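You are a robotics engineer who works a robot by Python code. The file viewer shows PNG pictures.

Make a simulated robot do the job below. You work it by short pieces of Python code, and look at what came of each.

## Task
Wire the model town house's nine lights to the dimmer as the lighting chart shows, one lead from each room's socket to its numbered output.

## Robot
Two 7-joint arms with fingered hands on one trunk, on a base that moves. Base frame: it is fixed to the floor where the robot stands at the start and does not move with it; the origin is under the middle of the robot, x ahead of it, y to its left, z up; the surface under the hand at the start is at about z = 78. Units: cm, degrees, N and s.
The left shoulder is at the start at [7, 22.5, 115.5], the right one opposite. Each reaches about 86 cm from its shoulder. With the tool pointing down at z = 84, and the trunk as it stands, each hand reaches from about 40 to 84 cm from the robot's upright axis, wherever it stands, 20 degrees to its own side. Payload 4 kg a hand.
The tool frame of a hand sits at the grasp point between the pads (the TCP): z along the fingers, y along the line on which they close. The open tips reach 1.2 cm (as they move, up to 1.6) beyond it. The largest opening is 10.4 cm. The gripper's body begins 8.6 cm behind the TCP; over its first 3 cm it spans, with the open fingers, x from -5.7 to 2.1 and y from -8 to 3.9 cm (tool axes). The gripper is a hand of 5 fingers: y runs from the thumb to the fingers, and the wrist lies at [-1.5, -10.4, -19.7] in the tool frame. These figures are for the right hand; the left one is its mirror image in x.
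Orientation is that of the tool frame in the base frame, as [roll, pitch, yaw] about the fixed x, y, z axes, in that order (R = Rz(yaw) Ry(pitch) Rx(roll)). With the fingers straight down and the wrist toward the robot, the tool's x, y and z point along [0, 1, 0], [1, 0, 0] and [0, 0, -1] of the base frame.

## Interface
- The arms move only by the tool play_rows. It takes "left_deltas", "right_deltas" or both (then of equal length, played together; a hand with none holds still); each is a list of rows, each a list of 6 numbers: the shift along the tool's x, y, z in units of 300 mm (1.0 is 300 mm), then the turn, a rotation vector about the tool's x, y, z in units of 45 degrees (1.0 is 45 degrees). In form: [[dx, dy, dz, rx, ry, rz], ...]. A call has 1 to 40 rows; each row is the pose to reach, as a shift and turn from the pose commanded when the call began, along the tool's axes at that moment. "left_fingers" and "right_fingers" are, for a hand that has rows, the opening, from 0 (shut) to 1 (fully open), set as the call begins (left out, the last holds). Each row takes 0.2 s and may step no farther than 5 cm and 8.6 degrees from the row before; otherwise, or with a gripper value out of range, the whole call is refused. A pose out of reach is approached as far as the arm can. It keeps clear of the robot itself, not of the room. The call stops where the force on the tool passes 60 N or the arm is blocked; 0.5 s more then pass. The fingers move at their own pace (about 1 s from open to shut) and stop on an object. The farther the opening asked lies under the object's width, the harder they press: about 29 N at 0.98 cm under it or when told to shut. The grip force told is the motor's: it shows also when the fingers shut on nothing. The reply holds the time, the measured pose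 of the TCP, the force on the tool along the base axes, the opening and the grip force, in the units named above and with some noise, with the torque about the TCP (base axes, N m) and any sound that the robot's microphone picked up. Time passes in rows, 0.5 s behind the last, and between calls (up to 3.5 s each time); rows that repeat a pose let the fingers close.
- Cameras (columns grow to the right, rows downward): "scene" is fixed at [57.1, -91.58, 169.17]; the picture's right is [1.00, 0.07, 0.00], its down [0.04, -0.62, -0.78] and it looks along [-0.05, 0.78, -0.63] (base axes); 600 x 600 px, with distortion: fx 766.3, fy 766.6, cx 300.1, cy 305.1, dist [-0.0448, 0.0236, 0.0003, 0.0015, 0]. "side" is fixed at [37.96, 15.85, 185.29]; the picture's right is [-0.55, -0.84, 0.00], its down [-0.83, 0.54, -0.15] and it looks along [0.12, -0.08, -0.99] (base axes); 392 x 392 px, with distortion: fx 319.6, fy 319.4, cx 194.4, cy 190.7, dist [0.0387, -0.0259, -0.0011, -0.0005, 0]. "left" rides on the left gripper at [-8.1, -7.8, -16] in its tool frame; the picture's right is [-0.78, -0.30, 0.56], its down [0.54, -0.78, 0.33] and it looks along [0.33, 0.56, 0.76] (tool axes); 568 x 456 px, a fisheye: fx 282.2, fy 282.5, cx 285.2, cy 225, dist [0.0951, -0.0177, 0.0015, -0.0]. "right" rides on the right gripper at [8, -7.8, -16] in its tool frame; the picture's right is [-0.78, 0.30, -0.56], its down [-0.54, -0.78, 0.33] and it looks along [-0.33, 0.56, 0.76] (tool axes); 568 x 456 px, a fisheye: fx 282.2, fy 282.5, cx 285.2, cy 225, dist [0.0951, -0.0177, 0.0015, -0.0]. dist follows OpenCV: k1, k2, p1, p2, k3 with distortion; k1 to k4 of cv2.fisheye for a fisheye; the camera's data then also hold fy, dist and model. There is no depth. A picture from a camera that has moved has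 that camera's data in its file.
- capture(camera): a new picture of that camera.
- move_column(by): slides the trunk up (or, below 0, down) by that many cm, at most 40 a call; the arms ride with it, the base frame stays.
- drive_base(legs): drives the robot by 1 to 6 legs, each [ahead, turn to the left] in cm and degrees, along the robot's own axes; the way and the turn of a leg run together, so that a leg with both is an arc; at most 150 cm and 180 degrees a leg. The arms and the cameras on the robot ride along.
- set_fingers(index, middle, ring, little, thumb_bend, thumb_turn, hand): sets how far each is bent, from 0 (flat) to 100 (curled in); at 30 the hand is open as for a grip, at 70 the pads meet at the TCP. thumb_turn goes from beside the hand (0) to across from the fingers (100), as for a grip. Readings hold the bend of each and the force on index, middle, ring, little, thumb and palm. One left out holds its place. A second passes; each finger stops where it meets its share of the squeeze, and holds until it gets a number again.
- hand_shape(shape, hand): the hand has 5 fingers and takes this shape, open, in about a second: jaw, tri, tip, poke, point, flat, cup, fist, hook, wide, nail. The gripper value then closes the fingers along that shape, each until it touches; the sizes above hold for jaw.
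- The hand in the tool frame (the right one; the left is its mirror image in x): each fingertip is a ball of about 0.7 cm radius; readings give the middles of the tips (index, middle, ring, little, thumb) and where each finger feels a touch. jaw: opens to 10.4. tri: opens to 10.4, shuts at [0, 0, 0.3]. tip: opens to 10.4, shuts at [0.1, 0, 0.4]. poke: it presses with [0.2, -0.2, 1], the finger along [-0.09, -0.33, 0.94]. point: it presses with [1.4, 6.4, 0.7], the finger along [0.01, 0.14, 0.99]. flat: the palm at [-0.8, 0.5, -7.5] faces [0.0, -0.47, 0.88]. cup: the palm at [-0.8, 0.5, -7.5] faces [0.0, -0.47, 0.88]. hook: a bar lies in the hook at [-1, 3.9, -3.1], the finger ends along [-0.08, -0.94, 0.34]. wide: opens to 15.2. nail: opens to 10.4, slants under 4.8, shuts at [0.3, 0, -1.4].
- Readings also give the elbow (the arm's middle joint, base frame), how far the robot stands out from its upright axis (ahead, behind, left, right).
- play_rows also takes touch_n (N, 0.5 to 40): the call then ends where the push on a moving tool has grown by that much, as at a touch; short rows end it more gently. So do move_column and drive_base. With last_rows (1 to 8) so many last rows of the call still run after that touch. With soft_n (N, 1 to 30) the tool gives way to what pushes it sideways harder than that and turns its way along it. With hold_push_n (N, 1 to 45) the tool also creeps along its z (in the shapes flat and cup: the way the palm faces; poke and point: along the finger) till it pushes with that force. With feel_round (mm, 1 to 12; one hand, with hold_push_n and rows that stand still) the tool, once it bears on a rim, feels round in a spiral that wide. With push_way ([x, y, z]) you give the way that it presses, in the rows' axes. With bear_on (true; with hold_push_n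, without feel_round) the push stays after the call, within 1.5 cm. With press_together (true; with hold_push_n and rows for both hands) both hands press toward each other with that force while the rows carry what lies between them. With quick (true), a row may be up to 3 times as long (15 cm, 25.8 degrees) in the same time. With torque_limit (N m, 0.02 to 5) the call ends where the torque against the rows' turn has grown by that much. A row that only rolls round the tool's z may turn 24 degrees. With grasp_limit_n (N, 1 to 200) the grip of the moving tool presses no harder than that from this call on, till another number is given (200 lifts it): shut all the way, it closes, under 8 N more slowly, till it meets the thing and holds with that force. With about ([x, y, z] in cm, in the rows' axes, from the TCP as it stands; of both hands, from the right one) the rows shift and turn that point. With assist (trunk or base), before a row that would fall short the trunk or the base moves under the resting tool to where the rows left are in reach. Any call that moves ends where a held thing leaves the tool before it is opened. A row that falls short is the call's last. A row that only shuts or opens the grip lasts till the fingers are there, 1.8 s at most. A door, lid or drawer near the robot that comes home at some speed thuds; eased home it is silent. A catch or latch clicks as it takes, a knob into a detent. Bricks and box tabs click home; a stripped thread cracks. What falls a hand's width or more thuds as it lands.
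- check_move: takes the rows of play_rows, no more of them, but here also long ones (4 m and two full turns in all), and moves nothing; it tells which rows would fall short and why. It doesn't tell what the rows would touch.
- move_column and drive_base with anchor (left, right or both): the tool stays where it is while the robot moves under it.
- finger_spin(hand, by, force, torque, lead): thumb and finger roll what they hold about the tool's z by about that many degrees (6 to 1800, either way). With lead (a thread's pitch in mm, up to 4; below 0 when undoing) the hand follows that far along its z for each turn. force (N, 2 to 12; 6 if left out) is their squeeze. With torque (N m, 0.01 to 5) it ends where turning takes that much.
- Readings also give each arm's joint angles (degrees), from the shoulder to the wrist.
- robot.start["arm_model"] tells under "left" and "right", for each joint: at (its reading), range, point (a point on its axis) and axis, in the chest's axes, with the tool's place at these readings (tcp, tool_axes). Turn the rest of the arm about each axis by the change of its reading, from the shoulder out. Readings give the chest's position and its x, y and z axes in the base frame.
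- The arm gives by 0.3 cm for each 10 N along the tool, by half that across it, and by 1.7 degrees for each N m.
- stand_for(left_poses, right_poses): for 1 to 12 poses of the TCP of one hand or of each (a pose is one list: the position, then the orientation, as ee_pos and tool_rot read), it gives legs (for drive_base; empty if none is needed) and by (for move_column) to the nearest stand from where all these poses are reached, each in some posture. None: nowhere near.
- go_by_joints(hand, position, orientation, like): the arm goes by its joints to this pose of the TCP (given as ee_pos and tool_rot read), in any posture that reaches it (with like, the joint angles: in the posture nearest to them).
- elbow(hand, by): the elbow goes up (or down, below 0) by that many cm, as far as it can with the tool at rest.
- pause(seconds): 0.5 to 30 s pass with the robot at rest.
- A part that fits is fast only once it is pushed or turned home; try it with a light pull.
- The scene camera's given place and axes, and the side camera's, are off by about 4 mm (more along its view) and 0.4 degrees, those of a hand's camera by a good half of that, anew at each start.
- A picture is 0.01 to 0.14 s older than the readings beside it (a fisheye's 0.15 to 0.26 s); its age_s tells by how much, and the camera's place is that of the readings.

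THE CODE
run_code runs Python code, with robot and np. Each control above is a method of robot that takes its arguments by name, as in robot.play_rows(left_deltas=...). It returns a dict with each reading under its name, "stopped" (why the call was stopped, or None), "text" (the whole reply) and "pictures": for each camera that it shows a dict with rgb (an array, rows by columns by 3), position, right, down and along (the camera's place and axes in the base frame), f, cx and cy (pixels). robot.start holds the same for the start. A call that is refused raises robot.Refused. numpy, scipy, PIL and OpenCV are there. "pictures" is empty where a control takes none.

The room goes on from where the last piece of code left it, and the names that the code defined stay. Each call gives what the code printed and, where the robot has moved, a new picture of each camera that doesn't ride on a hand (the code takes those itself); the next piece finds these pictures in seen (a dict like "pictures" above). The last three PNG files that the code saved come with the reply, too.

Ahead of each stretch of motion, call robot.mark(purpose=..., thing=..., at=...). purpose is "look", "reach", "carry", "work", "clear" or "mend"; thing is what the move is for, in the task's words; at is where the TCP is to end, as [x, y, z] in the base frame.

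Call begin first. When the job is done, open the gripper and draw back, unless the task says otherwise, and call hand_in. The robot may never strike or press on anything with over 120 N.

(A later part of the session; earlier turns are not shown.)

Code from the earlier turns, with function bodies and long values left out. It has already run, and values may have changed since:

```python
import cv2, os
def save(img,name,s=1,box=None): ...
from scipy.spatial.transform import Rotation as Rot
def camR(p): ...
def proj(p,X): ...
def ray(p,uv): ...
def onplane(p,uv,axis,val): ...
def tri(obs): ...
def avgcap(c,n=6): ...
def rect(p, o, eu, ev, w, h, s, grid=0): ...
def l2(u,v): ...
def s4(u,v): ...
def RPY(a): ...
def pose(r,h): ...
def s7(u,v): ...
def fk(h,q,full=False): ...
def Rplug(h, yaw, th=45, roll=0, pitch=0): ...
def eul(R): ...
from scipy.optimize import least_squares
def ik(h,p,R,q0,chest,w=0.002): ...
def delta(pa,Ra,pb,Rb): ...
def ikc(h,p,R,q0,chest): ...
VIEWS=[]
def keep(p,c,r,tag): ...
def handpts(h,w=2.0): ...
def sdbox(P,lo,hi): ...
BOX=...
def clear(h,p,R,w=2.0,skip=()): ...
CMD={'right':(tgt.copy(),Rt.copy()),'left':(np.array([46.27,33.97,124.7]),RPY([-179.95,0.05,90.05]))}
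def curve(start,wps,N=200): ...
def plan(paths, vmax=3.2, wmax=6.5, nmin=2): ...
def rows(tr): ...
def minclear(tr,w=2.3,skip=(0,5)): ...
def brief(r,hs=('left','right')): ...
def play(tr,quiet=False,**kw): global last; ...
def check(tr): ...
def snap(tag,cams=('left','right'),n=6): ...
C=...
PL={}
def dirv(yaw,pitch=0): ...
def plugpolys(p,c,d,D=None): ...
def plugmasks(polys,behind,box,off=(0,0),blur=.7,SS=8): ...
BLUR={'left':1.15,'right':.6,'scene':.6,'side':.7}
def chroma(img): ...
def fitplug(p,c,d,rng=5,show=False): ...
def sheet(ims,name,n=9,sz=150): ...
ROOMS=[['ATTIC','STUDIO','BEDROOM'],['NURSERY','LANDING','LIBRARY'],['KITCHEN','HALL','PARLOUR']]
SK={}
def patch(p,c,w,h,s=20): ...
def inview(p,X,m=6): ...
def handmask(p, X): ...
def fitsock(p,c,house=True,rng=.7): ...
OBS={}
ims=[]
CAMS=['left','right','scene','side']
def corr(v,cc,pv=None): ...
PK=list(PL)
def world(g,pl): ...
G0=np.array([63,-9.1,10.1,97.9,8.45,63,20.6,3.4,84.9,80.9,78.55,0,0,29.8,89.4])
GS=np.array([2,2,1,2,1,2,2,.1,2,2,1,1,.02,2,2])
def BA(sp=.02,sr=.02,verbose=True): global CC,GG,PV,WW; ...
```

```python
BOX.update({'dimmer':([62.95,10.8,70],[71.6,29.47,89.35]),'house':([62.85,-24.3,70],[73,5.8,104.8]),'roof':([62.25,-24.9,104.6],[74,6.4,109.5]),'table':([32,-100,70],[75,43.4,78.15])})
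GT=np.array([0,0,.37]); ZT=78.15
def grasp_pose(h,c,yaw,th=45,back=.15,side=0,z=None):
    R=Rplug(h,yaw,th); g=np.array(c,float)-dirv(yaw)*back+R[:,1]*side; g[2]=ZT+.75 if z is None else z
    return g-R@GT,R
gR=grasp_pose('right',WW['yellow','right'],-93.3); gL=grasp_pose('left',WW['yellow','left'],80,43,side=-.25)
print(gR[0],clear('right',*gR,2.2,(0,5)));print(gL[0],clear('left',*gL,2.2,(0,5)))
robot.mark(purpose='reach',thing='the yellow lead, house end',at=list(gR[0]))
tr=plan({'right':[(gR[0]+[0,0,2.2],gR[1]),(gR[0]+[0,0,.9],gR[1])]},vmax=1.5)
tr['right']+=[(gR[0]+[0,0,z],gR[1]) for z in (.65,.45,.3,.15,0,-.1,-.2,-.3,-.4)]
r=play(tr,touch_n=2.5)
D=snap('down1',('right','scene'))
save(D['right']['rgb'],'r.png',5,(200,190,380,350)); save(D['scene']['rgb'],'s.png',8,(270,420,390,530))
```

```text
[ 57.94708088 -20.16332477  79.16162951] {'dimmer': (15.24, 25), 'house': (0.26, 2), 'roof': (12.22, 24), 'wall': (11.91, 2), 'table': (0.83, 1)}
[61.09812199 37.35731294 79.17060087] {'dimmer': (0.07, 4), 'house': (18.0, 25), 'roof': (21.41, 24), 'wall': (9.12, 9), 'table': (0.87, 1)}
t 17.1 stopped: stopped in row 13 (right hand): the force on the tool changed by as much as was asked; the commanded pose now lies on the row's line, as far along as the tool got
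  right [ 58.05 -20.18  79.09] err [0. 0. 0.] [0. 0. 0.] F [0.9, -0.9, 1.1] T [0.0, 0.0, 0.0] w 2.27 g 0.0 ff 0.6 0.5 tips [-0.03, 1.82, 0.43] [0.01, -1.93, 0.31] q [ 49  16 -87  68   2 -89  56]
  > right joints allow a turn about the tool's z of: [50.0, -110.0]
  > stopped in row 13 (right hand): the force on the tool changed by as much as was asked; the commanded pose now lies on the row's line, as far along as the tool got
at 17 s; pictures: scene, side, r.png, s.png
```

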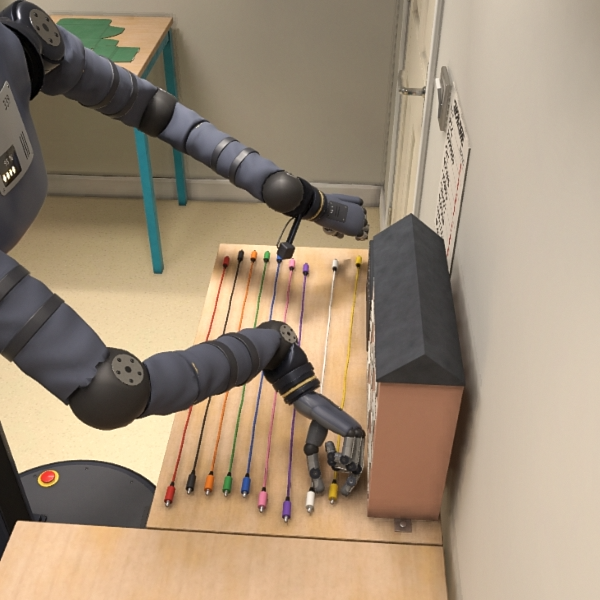

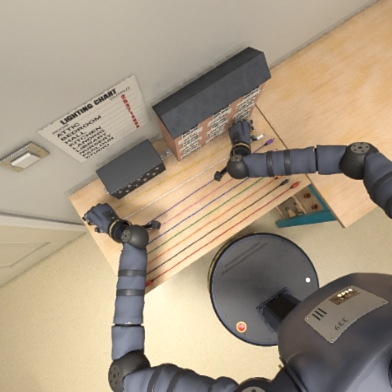

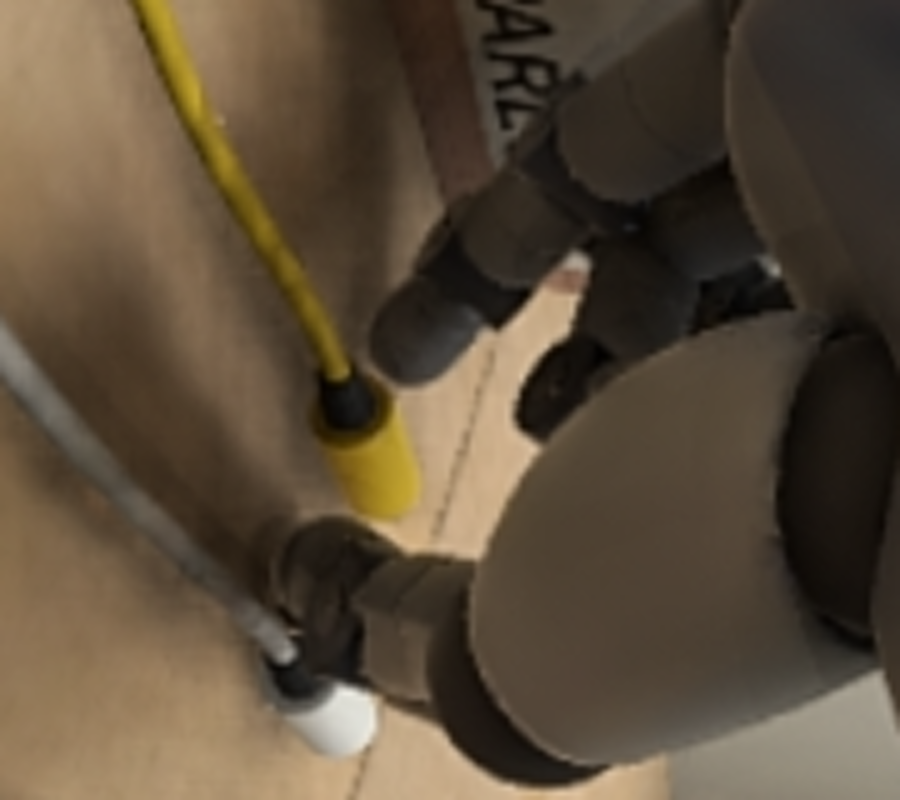

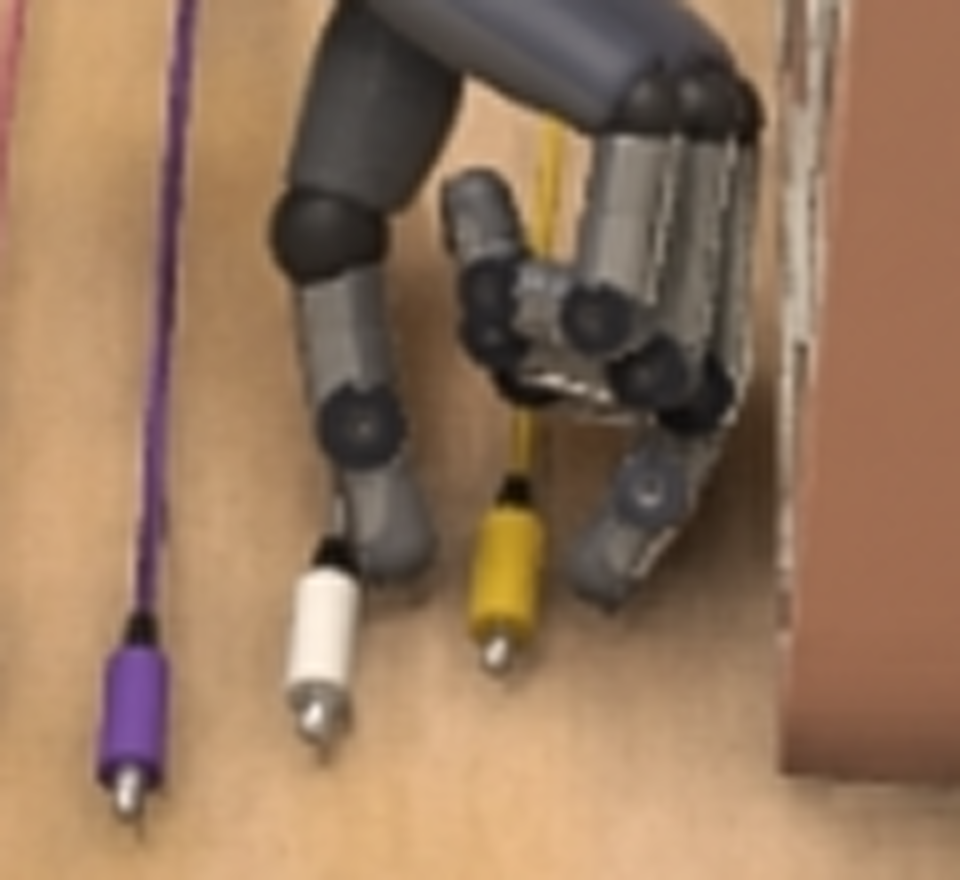

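```python
def C_(v): return corr(v,CC[v['cam']])
def intool(v,p,R):
    q=dict(v); q['position']=R.T@(v['position']-p)
    for k in('right','down','along'): q[k]=R.T@v[k]
    return q
sc=C_(D['scene']); v1=intool(sc,np.array([50.25,-8.22,109.73]),RPY([180,0,90])); v2=intool(sc,np.array([57.97,-20.17,79.09]),gR[1])
def s8(u,v): return ((u+.5)/8-.5+270,(v+.5)/8-.5+420)
for n,a,b in [('lPIP',(538,768),(597,320)),('lDIP',(430,772),(490,292)),('lMCP',(548,585),(648,100)),('rMCP',(600,520),(703,95)),('rPIP',(600,765),(648,378)),('mPIP',(648,730),(700,400))]:
    print(n,*tri([(v1,s7(*a)),(v2,s8(*b))]))
# overlay the sphere model on the present views
def overlay(v,h,p,R,w,k,box):
    im=cv2.resize(v['rgb'][box[1]:box[3],box[0]:box[2]],None,fx=k,fy=k,interpolation=cv2.INTER_CUBIC); q=C_(v)
    H=handpts(h,w)[:22]; P=p+H[:,:3]@R.T
    for X,r in zip(P,H[:,3]):
        d=X-q['position']; d/=np.linalg.norm(d); e1=np.cross(d,[.3,.5,.8]); e1/=np.linalg.norm(e1); e2=np.cross(d,e1); a=np.linspace(0,6.283,30)
        uv=(proj(q,X+r*(np.cos(a)[:,None]*e1+np.sin(a)[:,None]*e2))-box[:2]+.5)*k-.5
        cv2.polylines(im,[np.round(uv).astype(np.int32)],True,(0,255,0),1)
    return im
save(overlay(D['scene'],'right',np.array([57.97,-20.17,79.09]),gR[1],2.2,7,(270,380,390,530)),'a.png')
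save(overlay(C['left'],'left',*CMD['left'],2.2,3,(60,100,400,400)),'b.png')
sd=avgcap('side',8); sd['cam']='side'
save(overlay(sd,'left',*CMD['left'],2.2,12,(70,160,150,245)),'c.png')
```

```text
lPIP [-4.69535441  1.59805443 -4.43887521] [array([-2.1, -0.5]), array([1.9, 0.6])]
lDIP [-5.46501381 -0.26635269 -4.80311416] [array([-2.2, -0.5]), array([1.9, 0.6])]
lMCP [-4.74054562  1.97545837 -8.32668065] [array([-0.5, -0.4]), array([0.4, 0.4])]
rMCP [-2.73698247  2.83644937 -8.41336843] [array([ 0.1, -0.3]), array([-0.1,  0.3])]
rPIP [-3.00102902  2.57779341 -3.37152681] [array([-2.3, -0.5]), array([2.1, 0.6])]
mPIP [-1.16173408  3.43951678 -2.90738899] [array([-1.7, -0.5]), array([1.5, 0.6])]
at 17 s; pictures: a.png, b.png, c.png
```

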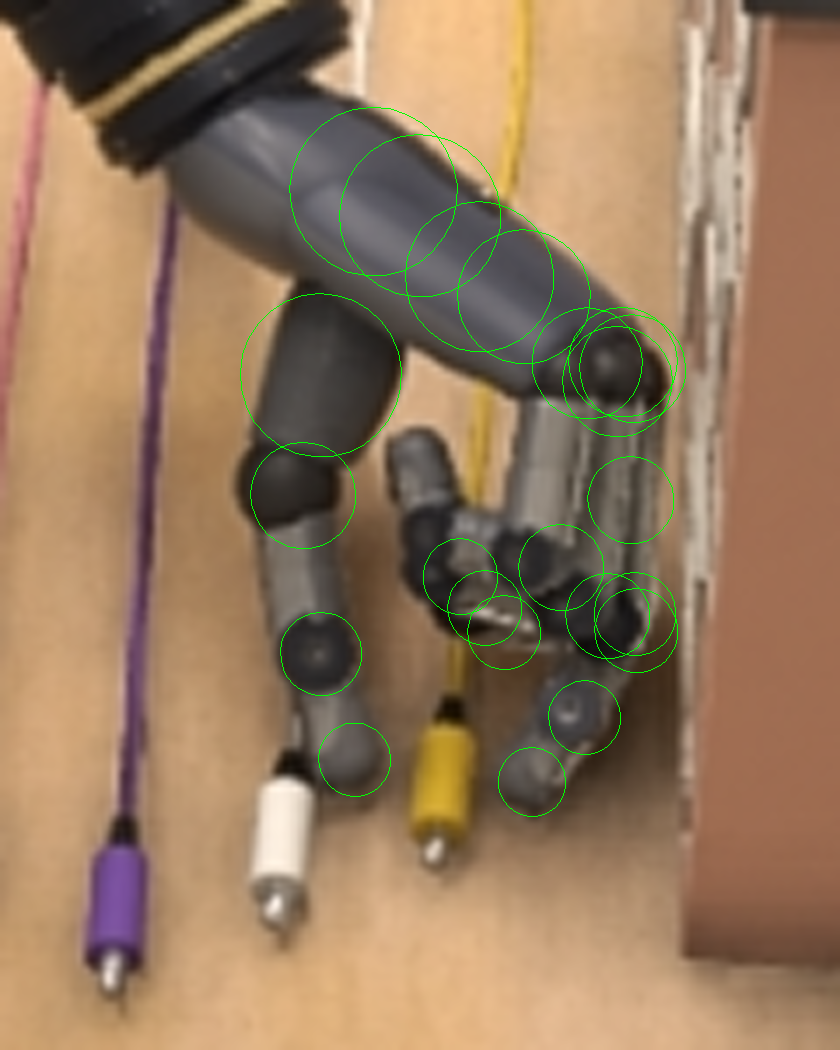

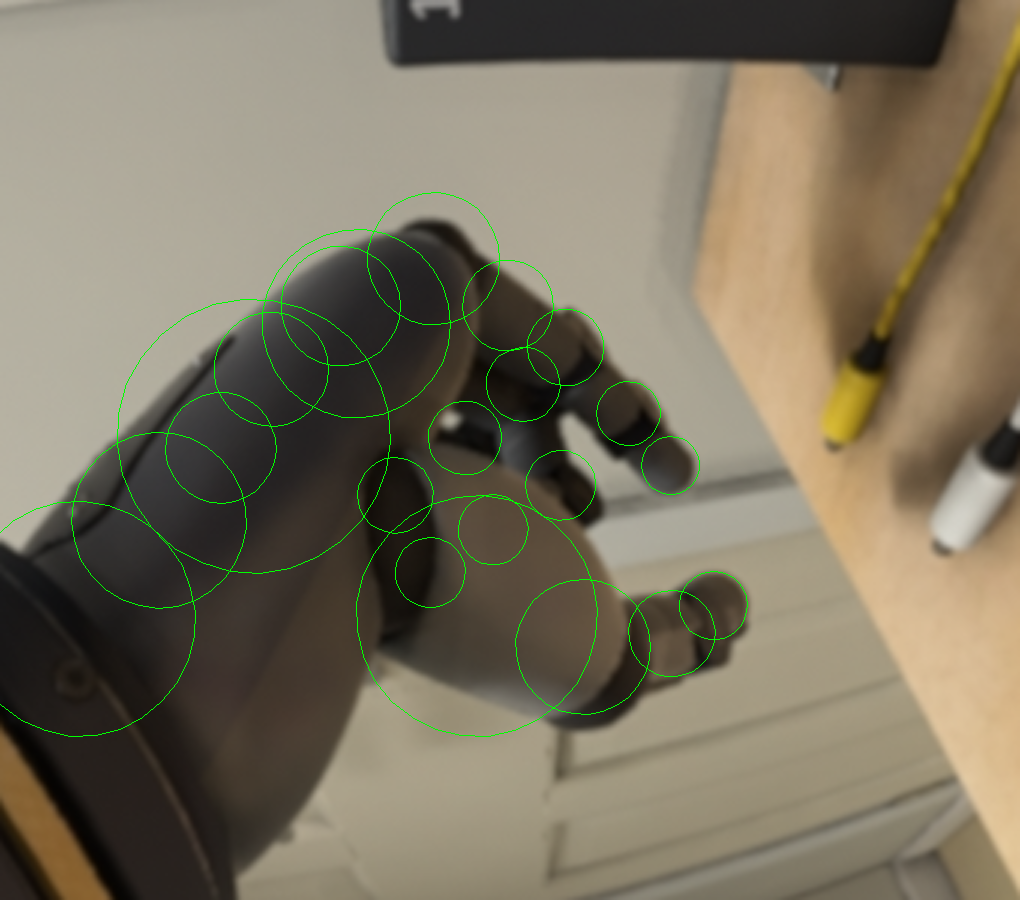

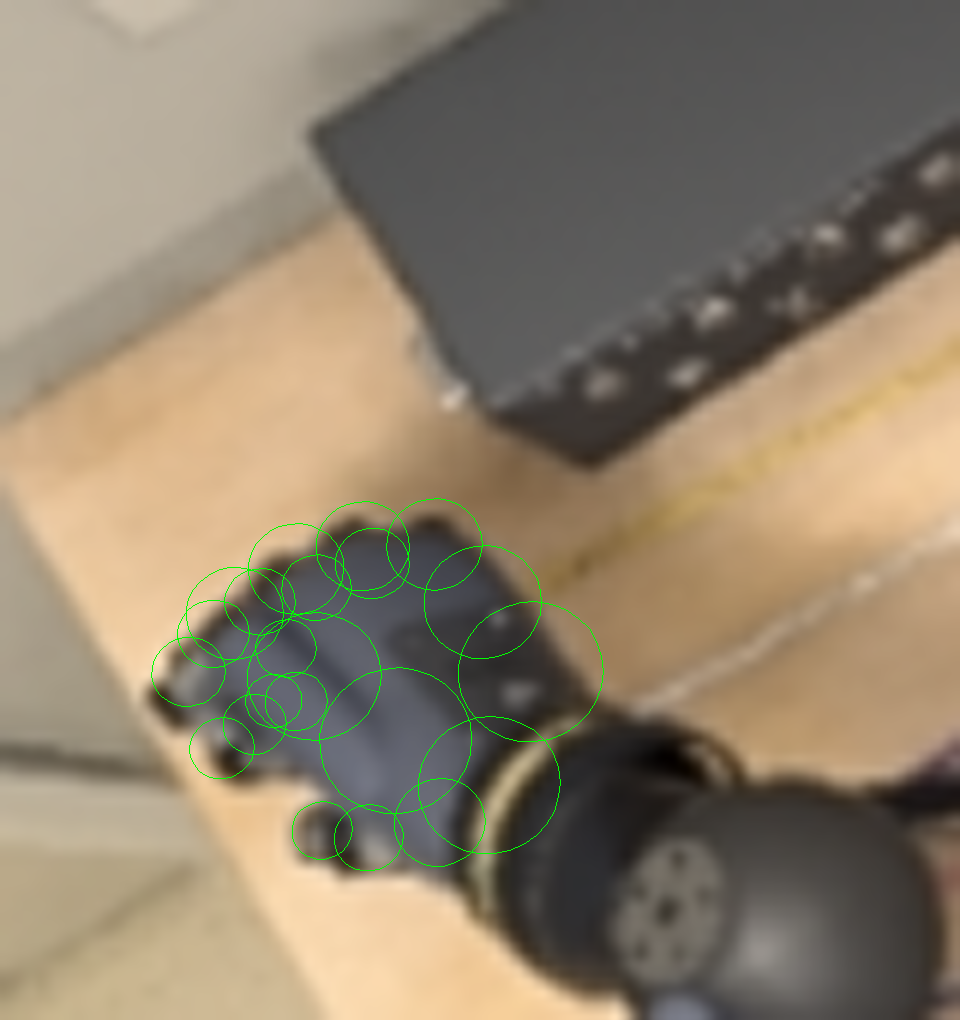

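```python
CMD['right']=(np.array([gR[0][0],gR[0][1],79.08]),gR[1])
robot.mark(purpose='reach',thing='the yellow lead, dimmer end',at=list(gL[0]))
tr=plan({'left':[(gL[0]+[-.1,.2,2.2],gL[1]),(gL[0]+[0,0,.9],gL[1])]},vmax=1.5)
tr['left']+=[(gL[0]+[0,0,z],gL[1]) for z in (.65,.45,.3,.15,0,-.1,-.2,-.3,-.4)]
r=play(tr,touch_n=2.5)
D2=snap('down1',('left',))
save(D2['left']['rgb'],'l.png',5,(190,170,380,350))
if abs(r['left_ee_pos'][2]-79.1)<.2:
    CMD['left']=(np.array([gL[0][0],gL[0][1],r['left_ee_pos'][2]]),gL[1])
    r=play({h:[CMD[h]]*3 for h in CMD},left_fingers=0,right_fingers=0)
    E=snap('grip1',('left','right','scene'))
    save(np.hstack([E['left']['rgb'][200:350,210:370],E['right']['rgb'][200:350,200:360]]),'g.png',5)
    save(E['scene']['rgb'],'s.png',8,(270,420,390,530))
```

```text
t 21.3 stopped: stopped in row 13 (left hand): the force on the tool changed by as much as was asked; the commanded pose now lies on the row's line, as far along as the tool got
  left [61.07 37.28 79.08] err [0. 0. 0.] [0. 0. 0.] F [0.2, 0.6, 0.2] T [0.02, 0.05, 0.0] w 2.43 g 0.1 ff 0.1 1.0 tips [0.04, 1.87, 0.21] [0.16, -2.03, 0.22] q [ 32  36 -56  75  -9 -58  31]
  > left joints allow a turn about the tool's z of: [100.0, -90.0]
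  > stopped in row 13 (left hand): the force on the tool changed by as much as was asked; the commanded pose now lies on the row's line, as far along as the tool got
t 23.7 stopped: stopped in row 1 (left hand): the held thing left the tool; the commanded pose is now the measured one
  right [ 57.89 -20.3   79.07] err [0. 0. 0.] [0. 0. 0.] F [-0.7, 0.2, 0.7] T [0.01, 0.0, 0.01] w 2.4 g 0.0 ff 0.0 0.1 tips [-0.03, 1.82, 0.43] [0.04, -1.91, 0.36] q [ 49  16 -87  68   2 -89  56]
  left [61.19 37.43 79.12] err [0. 0. 0.] [0. 0. 0.] F [0.1, -0.4, 1.3] T [-0.01, 0.02, -0.02] w 0.0 g 19.3 ff 0.1 0.0 tips [-0.35, -0.23, 0.08] [0.62, 0.21, -0.11] q [ 32  36 -56  75  -9 -58  31]
  > left joints allow a turn about the tool's z of: [100.0, -80.0]
  > right joints allow a turn about the tool's z of: [50.0, -110.0]
  > stopped in row 1 (left hand): the held thing left the tool; the commanded pose is now the measured one
at 29 s; pictures: scene, side, l.png, g.png, s.png
```

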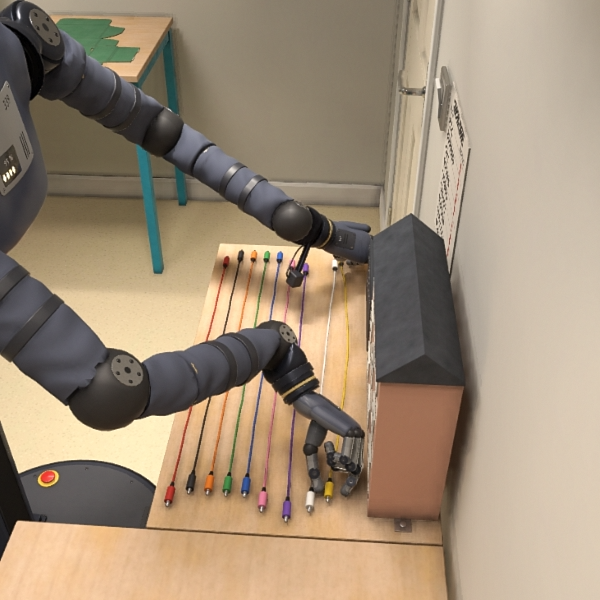

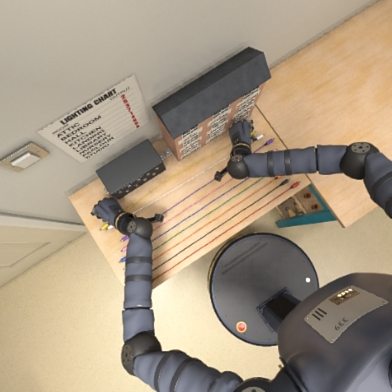

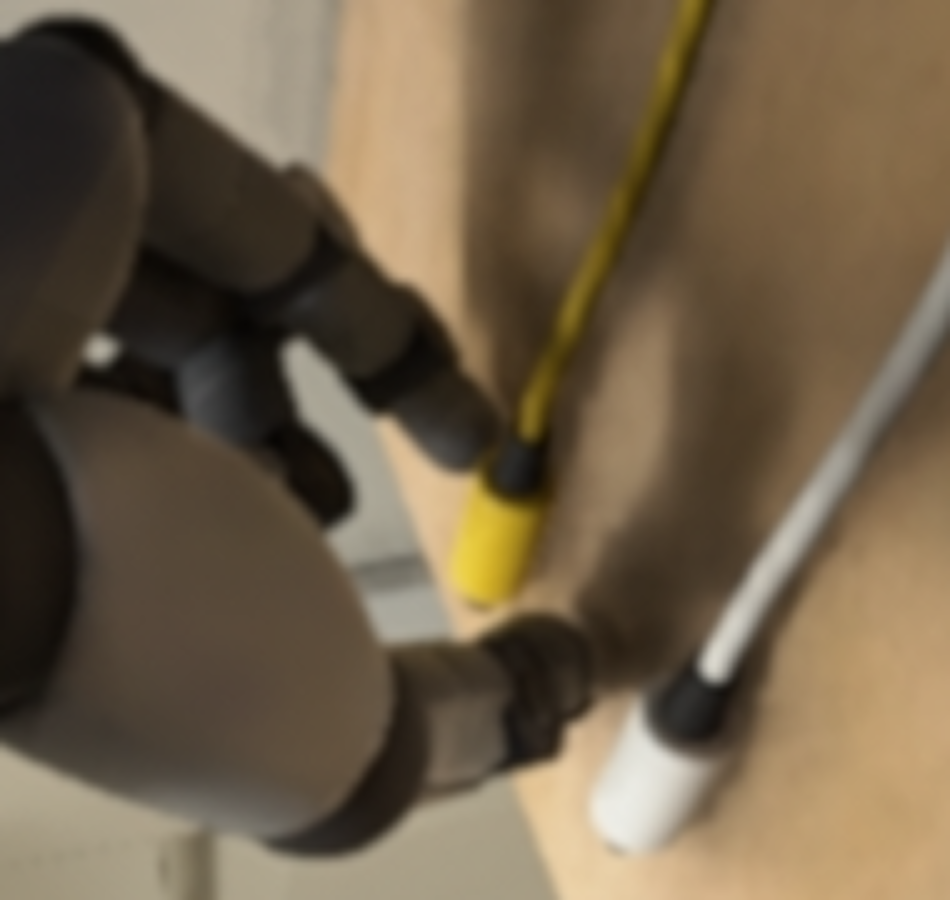

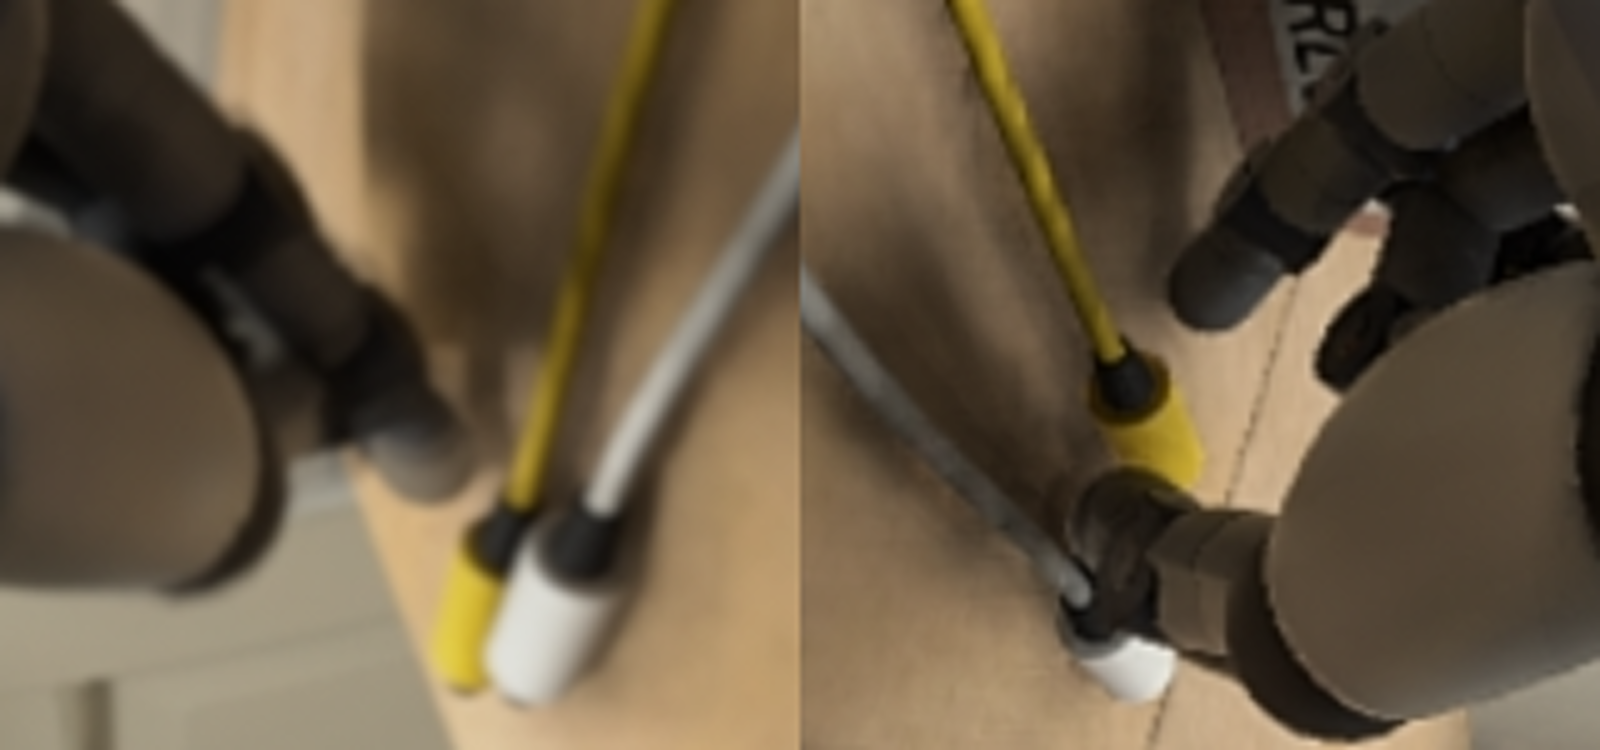

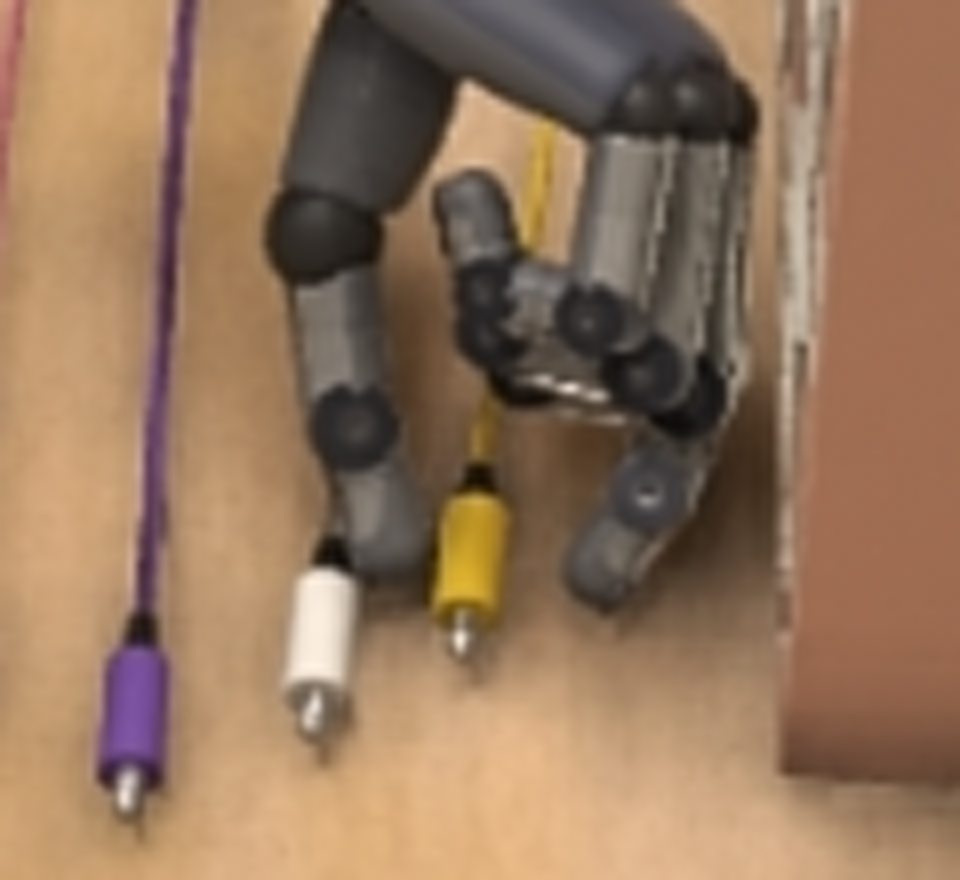

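```python
print(r['text'])
for h in CMD: print(robot.check_move(**{h+'_deltas':[[0]*6]})['text'])
E=snap('grip1b',('left','right','scene','side'))
save(E['left']['rgb'],'l.png',2); save(E['scene']['rgb'],'s.png',10,(300,210,390,300)); save(E['side']['rgb'],'t.png',12,(80,180,160,260))
```

```text
t: 23.7
left_ee_pos: [61.19, 37.43, 79.12]
left_tool_rot: [179.8, -42.8, 80.2]
left_wrist_force: [0.1, -0.4, 1.3]
left_mean force: [0.42, -0.23, 2.4]
left_torque: [-0.01, 0.02, -0.02]
left_gripper_width: 0.0
left_gripper_force: 19.3
left_shape: tip
left_bend: [73.0, 93.0, 95.0, 97.0, 71.0, 100.0]
left_finger forces: [0.1, 0.0, 0.0, 0.1, 0.0, 0.1]
left_fingertips: [[-0.35, -0.23, 0.08], [0.9, -0.4, -4.78], [2.47, -0.66, -5.5], [3.6, -0.77, -6.18], [0.62, 0.21, -0.11]]
left_joint angles: [32.3, 36.2, -55.7, 74.7, -8.9, -58.3, 31.4]
left_elbow: [22.51, 40.57, 104.7]
right_ee_pos: [57.89, -20.3, 79.07]
right_tool_rot: [-179.8, 45.1, 86.8]
right_wrist_force: [-0.7, 0.2, 0.7]
right_mean force: [0.11, 0.21, 0.9]
right_torque: [0.01, 0.0, 0.01]
right_gripper_width: 2.4
right_gripper_force: 0.0
right_shape: tip
right_bend: [61.0, 93.0, 95.0, 96.0, 61.0, 100.0]
right_finger forces: [0.0, 0.0, 0.0, 0.0, 0.1, 0.0]
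right_fingertips: [[-0.03, 1.82, 0.43], [-0.93, -0.41, -4.7], [-2.49, -0.76, -5.48], [-3.71, -0.81, -6.2], [0.04, -1.91, 0.36]]
right_joint angles: [49.4, 16.2, -87.0, 67.9, 2.3, -88.7, 56.2]
right_elbow: [31.51, -29.81, 106.56]
left joints allow a turn about the tool's z of: [100.0, -80.0]
right joints allow a turn about the tool's z of: [50.0, -110.0]
trunk travel left (down, up): [-76.9, 17.1]
robot x, y, heading: [-0.21, 0.0, 0.1]
stands out: [65.1, 27.0, 48.6, 36.8]
chest position: [-0.08, 0.01, 127.43]
chest axes: [[1.0, 0.0, 0.0002], [0.0, 1.0, 0.0001], [-0.0002, -0.0001, 1.0]]
stopped in row 1 (left hand): the held thing left the tool; the commanded pose is now the measured one
every row is in reach
right fingertips at the last pose, as now bent (base frame): [[59.7, -20.6, 78.8], [57.7, -17.5, 83.1], [57.4, -18.1, 84.8], [57.3, -18.4, 86.1], [55.9, -20.3, 78.9]]
every row is in reach
left fingertips at the last pose, as now bent (base frame): [[59.6, 37.0, 79.0], [60.7, 34.4, 83.6], [60.2, 34.8, 85.5], [60.3, 35.4, 86.7], [62.1, 37.3, 79.8]]
at 38 s; pictures: scene, side, l.png, s.png, t.png
```

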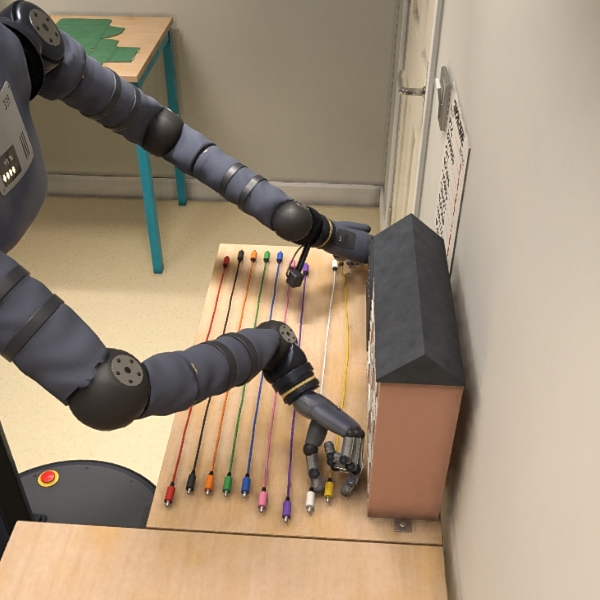

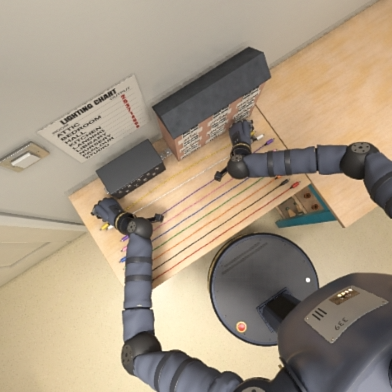

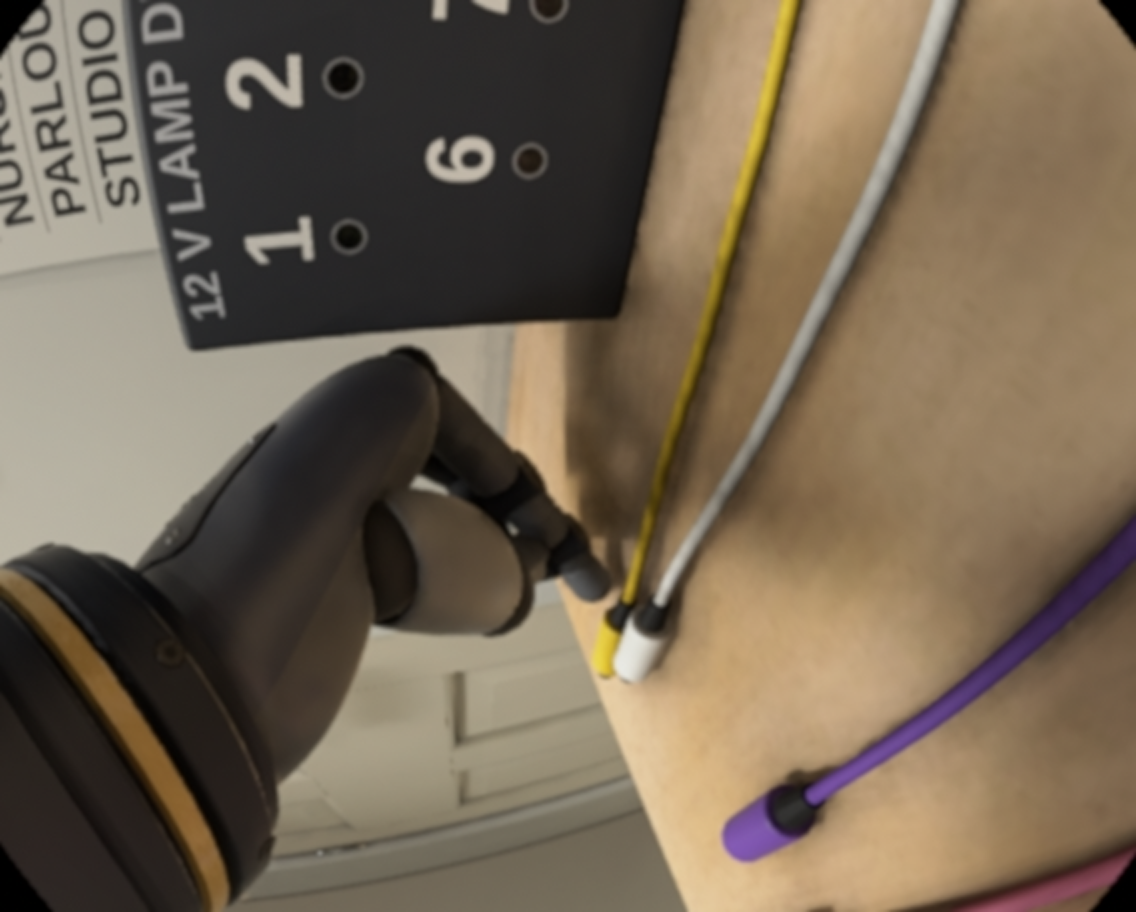

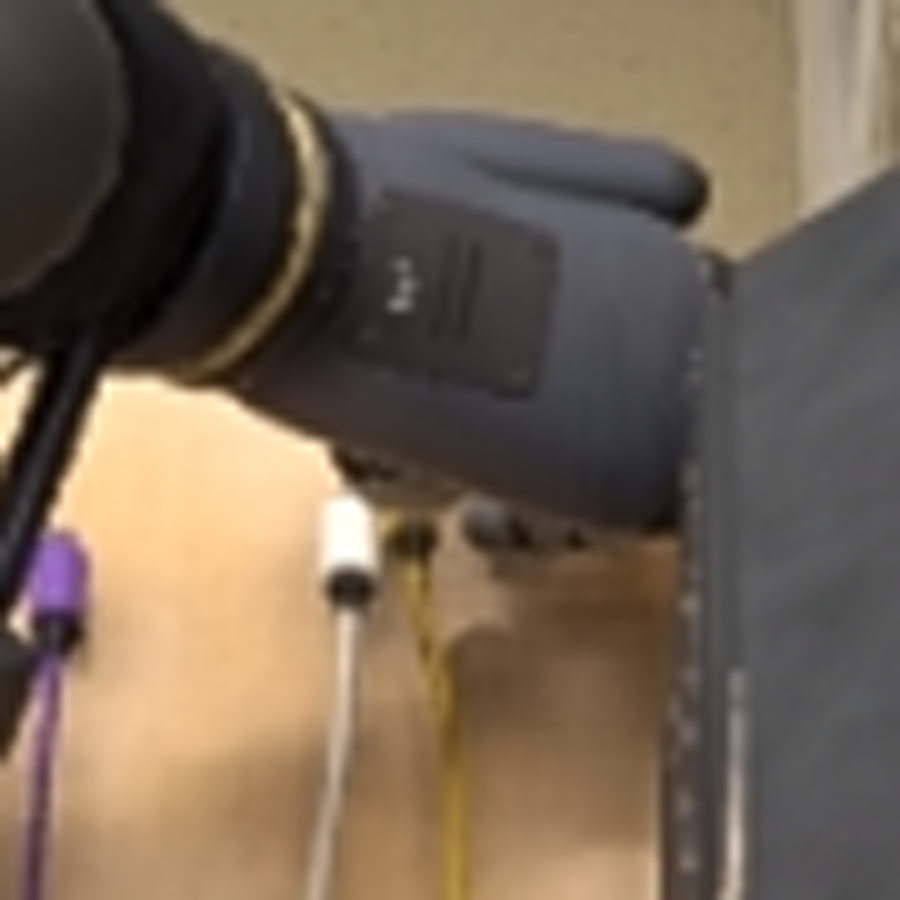

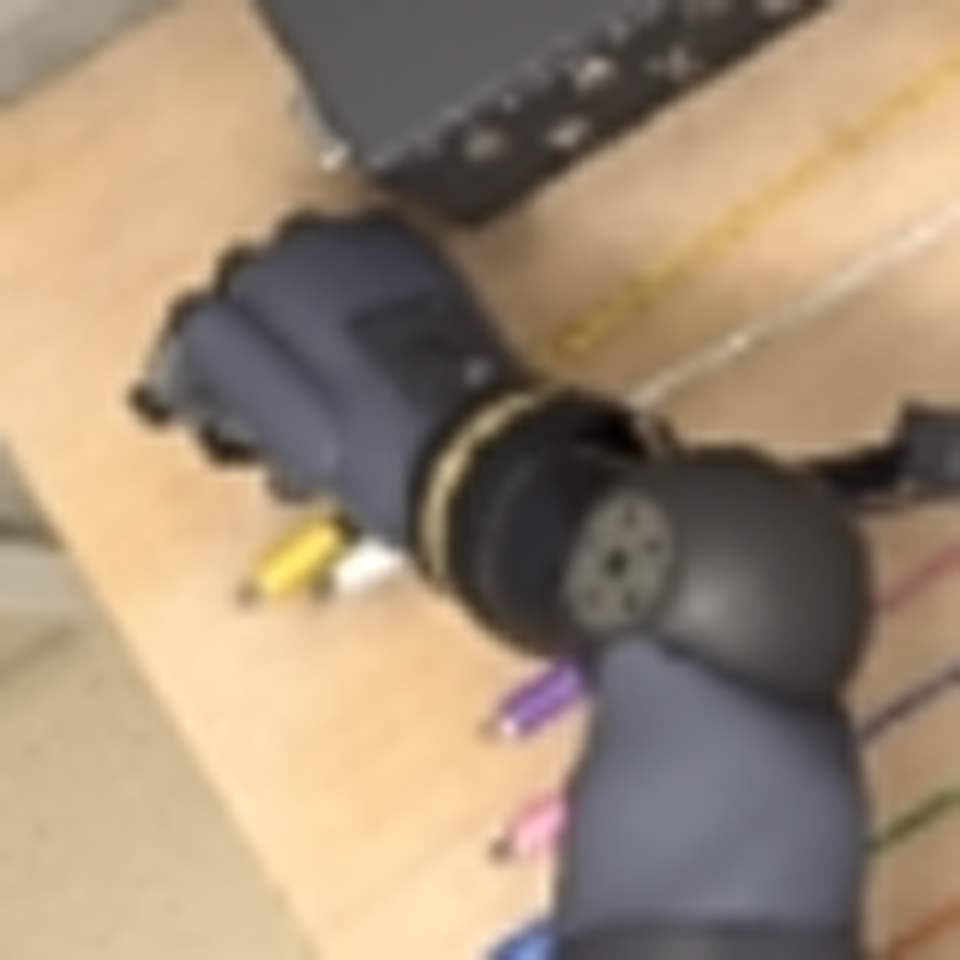

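```python
def fitplug2(v,c,yaw,z=None,rng=8,it=2):
    # position on the table and heading, from one corrected view
    q=C_(v); c=np.array(c,float); z=c[2] if z is None else z
    for i in range(it):
        best=None
        for dy in ((-16,-8,0,8,16) if i==0 else (-4,-2,0,2,4)):
            f=fitplug(q,c,dirv(yaw+dy),rng=rng if i==0 else 2,show=True)
            if f and (best is None or f[1]<best[0][1]): best=(f,dy)
        if best is None: return None
        c=onplane(q,best[0][0],2,z); yaw+=best[1]
    return c,yaw,best[0][1],best[0][2]
robot.mark(purpose='mend',thing='the yellow lead, dimmer end',at=[59,38.8,82])
CMD['left']=(np.array([gL[0][0],gL[0][1],79.1]),gL[1])
tr=plan({'left':[(np.array([60.7,37.8,81.]),gL[1]),(np.array([58.4,39.0,82.2]),Rplug('left',88,44))]},vmax=1.2)
r=play(tr,left_fingers=0.22)
E=snap('mend1',('left','right','scene','side'))
ims=[]
for cam,c,yaw in [('left',[57.9,38.3,78.7],100),('side',[57.9,38.3,78.7],100),('left',WW['white','left'],88),('scene',[57.35,-20.3,78.7],-93),('right',[57.35,-20.3,78.7],-93)]:
    f=fitplug2(E[cam],c,yaw,rng=6); print(cam,np.round(f[0],2),f[1],round(f[2],2)); ims.append((f[3],cam))
sheet(ims,'a.png',5,200)
save(E['left']['rgb'],'l.png',5,(190,170,400,380))
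```

```text
t 40.3 stopped: None
  left [58.39 39.28 81.92] err [-0.01  0.28 -0.28] [-0.1 -0.1 -0.1] F [0.1, 0.0, -0.4] T [-0.05, 0.02, -0.03] w 2.24 g 0.1 ff 0.0 0.1 tips [0.02, 1.81, 0.36] [0.03, -1.77, 0.32] q [ 30  39 -53  83  -8 -70  33]
  > left joints allow a turn about the tool's z of: [120.0, -100.0]
left [57.74 37.62 78.7 ] 90 0.36
side [59.68 36.59 78.7 ] 88 0.52
left [56.46 35.8  78.7 ] 94 0.38
scene [ 57.24 -20.45  78.7 ] -93 0.23
right [ 57.41 -20.01  78.7 ] -91 0.25
at 48 s; pictures: scene, side, a.png, l.png
```

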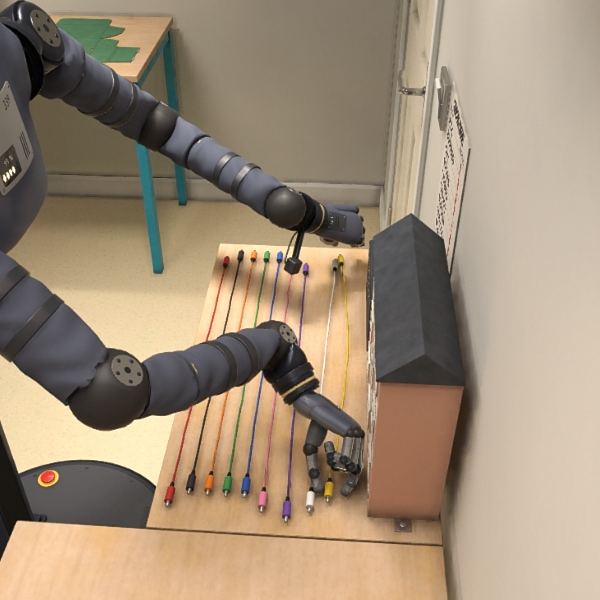

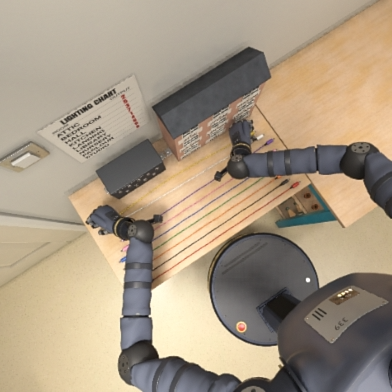

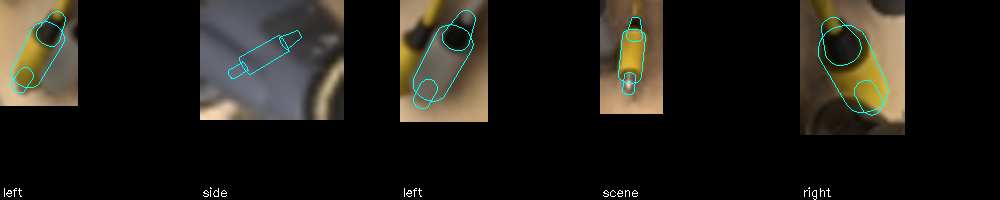

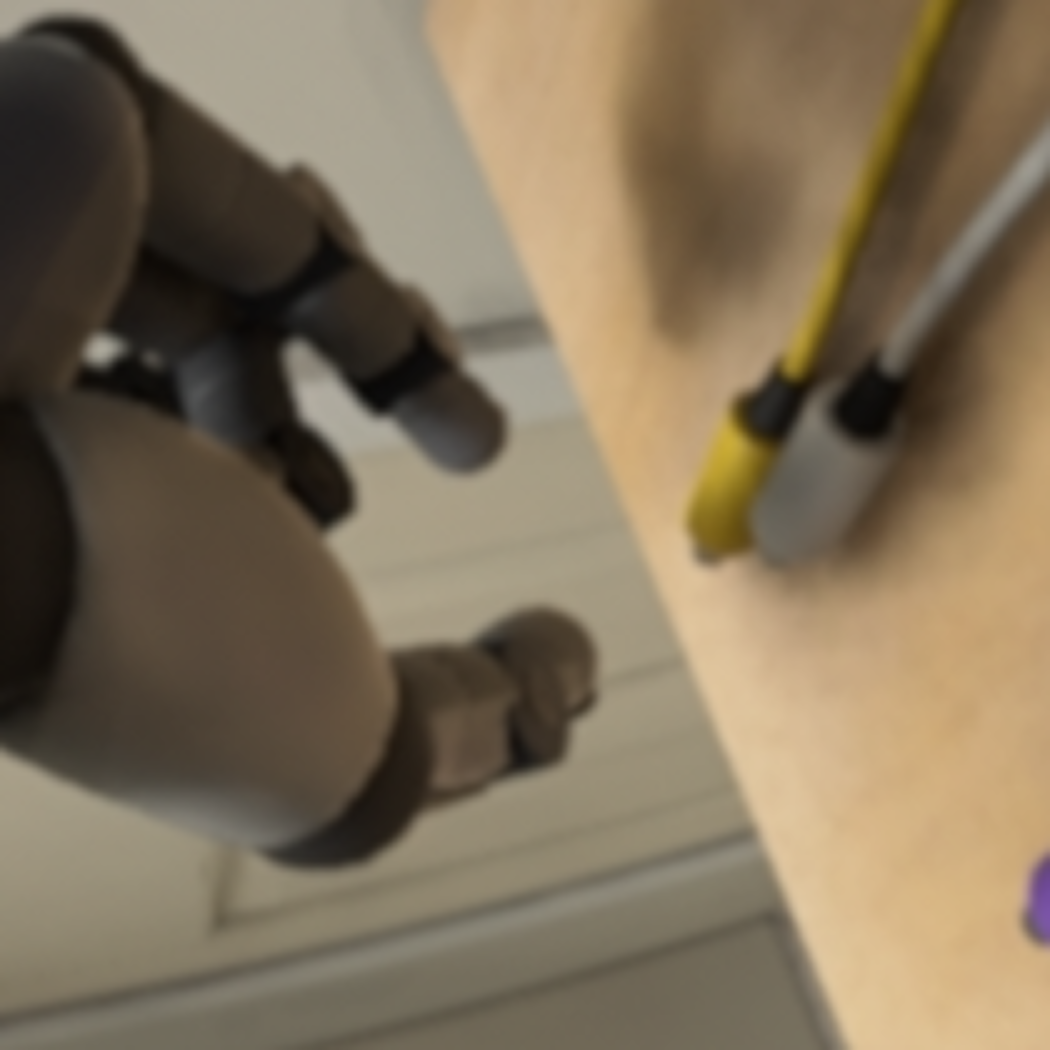

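```python
CMD['left']=(np.array([58.39,39.2,82.0]),CMD['left'][1])
robot.mark(purpose='reach',thing='the yellow lead, house end',at=[57.85,-19.9,79.1])
CMD['right']=(np.array([57.9,-20.25,79.08]),gR[1])
tr={'right':[(np.array([57.87,-20.05,79.08]),gR[1])]+[(np.array([57.85,-19.9,79.08]),gR[1])]*8}
r=play(tr,right_fingers=0,grasp_limit_n=6)
print([l for l in r['text'].split('\n') if l.startswith('right')])
F=snap('grip2',('right','scene'),4)
print(robot.check_move(right_deltas=[[0]*6])['text'])
save(F['right']['rgb'],'r.png',6,(210,200,360,340)); save(F['scene']['rgb'],'s.png',8,(270,420,390,530))
```

```text
t 50.0 stopped: None
  right [ 57.92 -19.76  79.18] err [0.07 0.14 0.1 ] [-0.1  0.2 -0. ] F [-0.4, 0.9, 1.6] T [-0.03, 0.01, 0.0] w 2.04 g 0.0 ff 0.0 1.5 tips [-0.03, 1.82, 0.43] [0.04, -1.91, 0.33] q [ 49  16 -87  68   2 -89  56]
  > right joints allow a turn about the tool's z of: [50.0, -110.0]
['right_ee_pos: [57.92, -19.76, 79.18]', 'right_tool_rot: [-179.7, 45.1, 86.9]', 'right_wrist_force: [-0.4, 0.9, 1.6]', 'right_mean force: [0.51, -0.25, 1.83]', 'right_torque: [-0.03, 0.01, 0.0]', 'right_gripper_width: 2.04', 'right_gripper_force: 0.0', 'right_shape: tip', 'right_bend: [61.0, 93.0, 95.0, 96.0, 63.0, 100.0]', 'right_finger forces: [0.0, 0.0, 0.0, 0.0, 1.5, 0.0]', 'right_fingertips: [[-0.03, 1.82, 0.43], [-0.93, -0.41, -4.7], [-2.49, -0.76, -5.48], [-3.71, -0.81, -6.2], [0.04, -1.91, 0.33]]', 'right_touch: [-, -, -, -, [0.3, -2.34, 1.3]]', 'right_joint angles: [49.3, 15.6, -86.9, 67.5, 2.3, -89.0, 56.2]', 'right_elbow: [31.62, -29.45, 106.46]', "right joints allow a turn about the tool's z of: [50.0, -110.0]"]
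every row is in reach
right fingertips at the last pose, as now bent (base frame): [[59.7, -20.3, 78.8], [57.7, -17.2, 83.1], [57.3, -17.7, 84.8], [57.2, -18.0, 86.1], [55.9, -20.0, 78.9]]
at 50 s; pictures: scene, side, r.png, s.png
```

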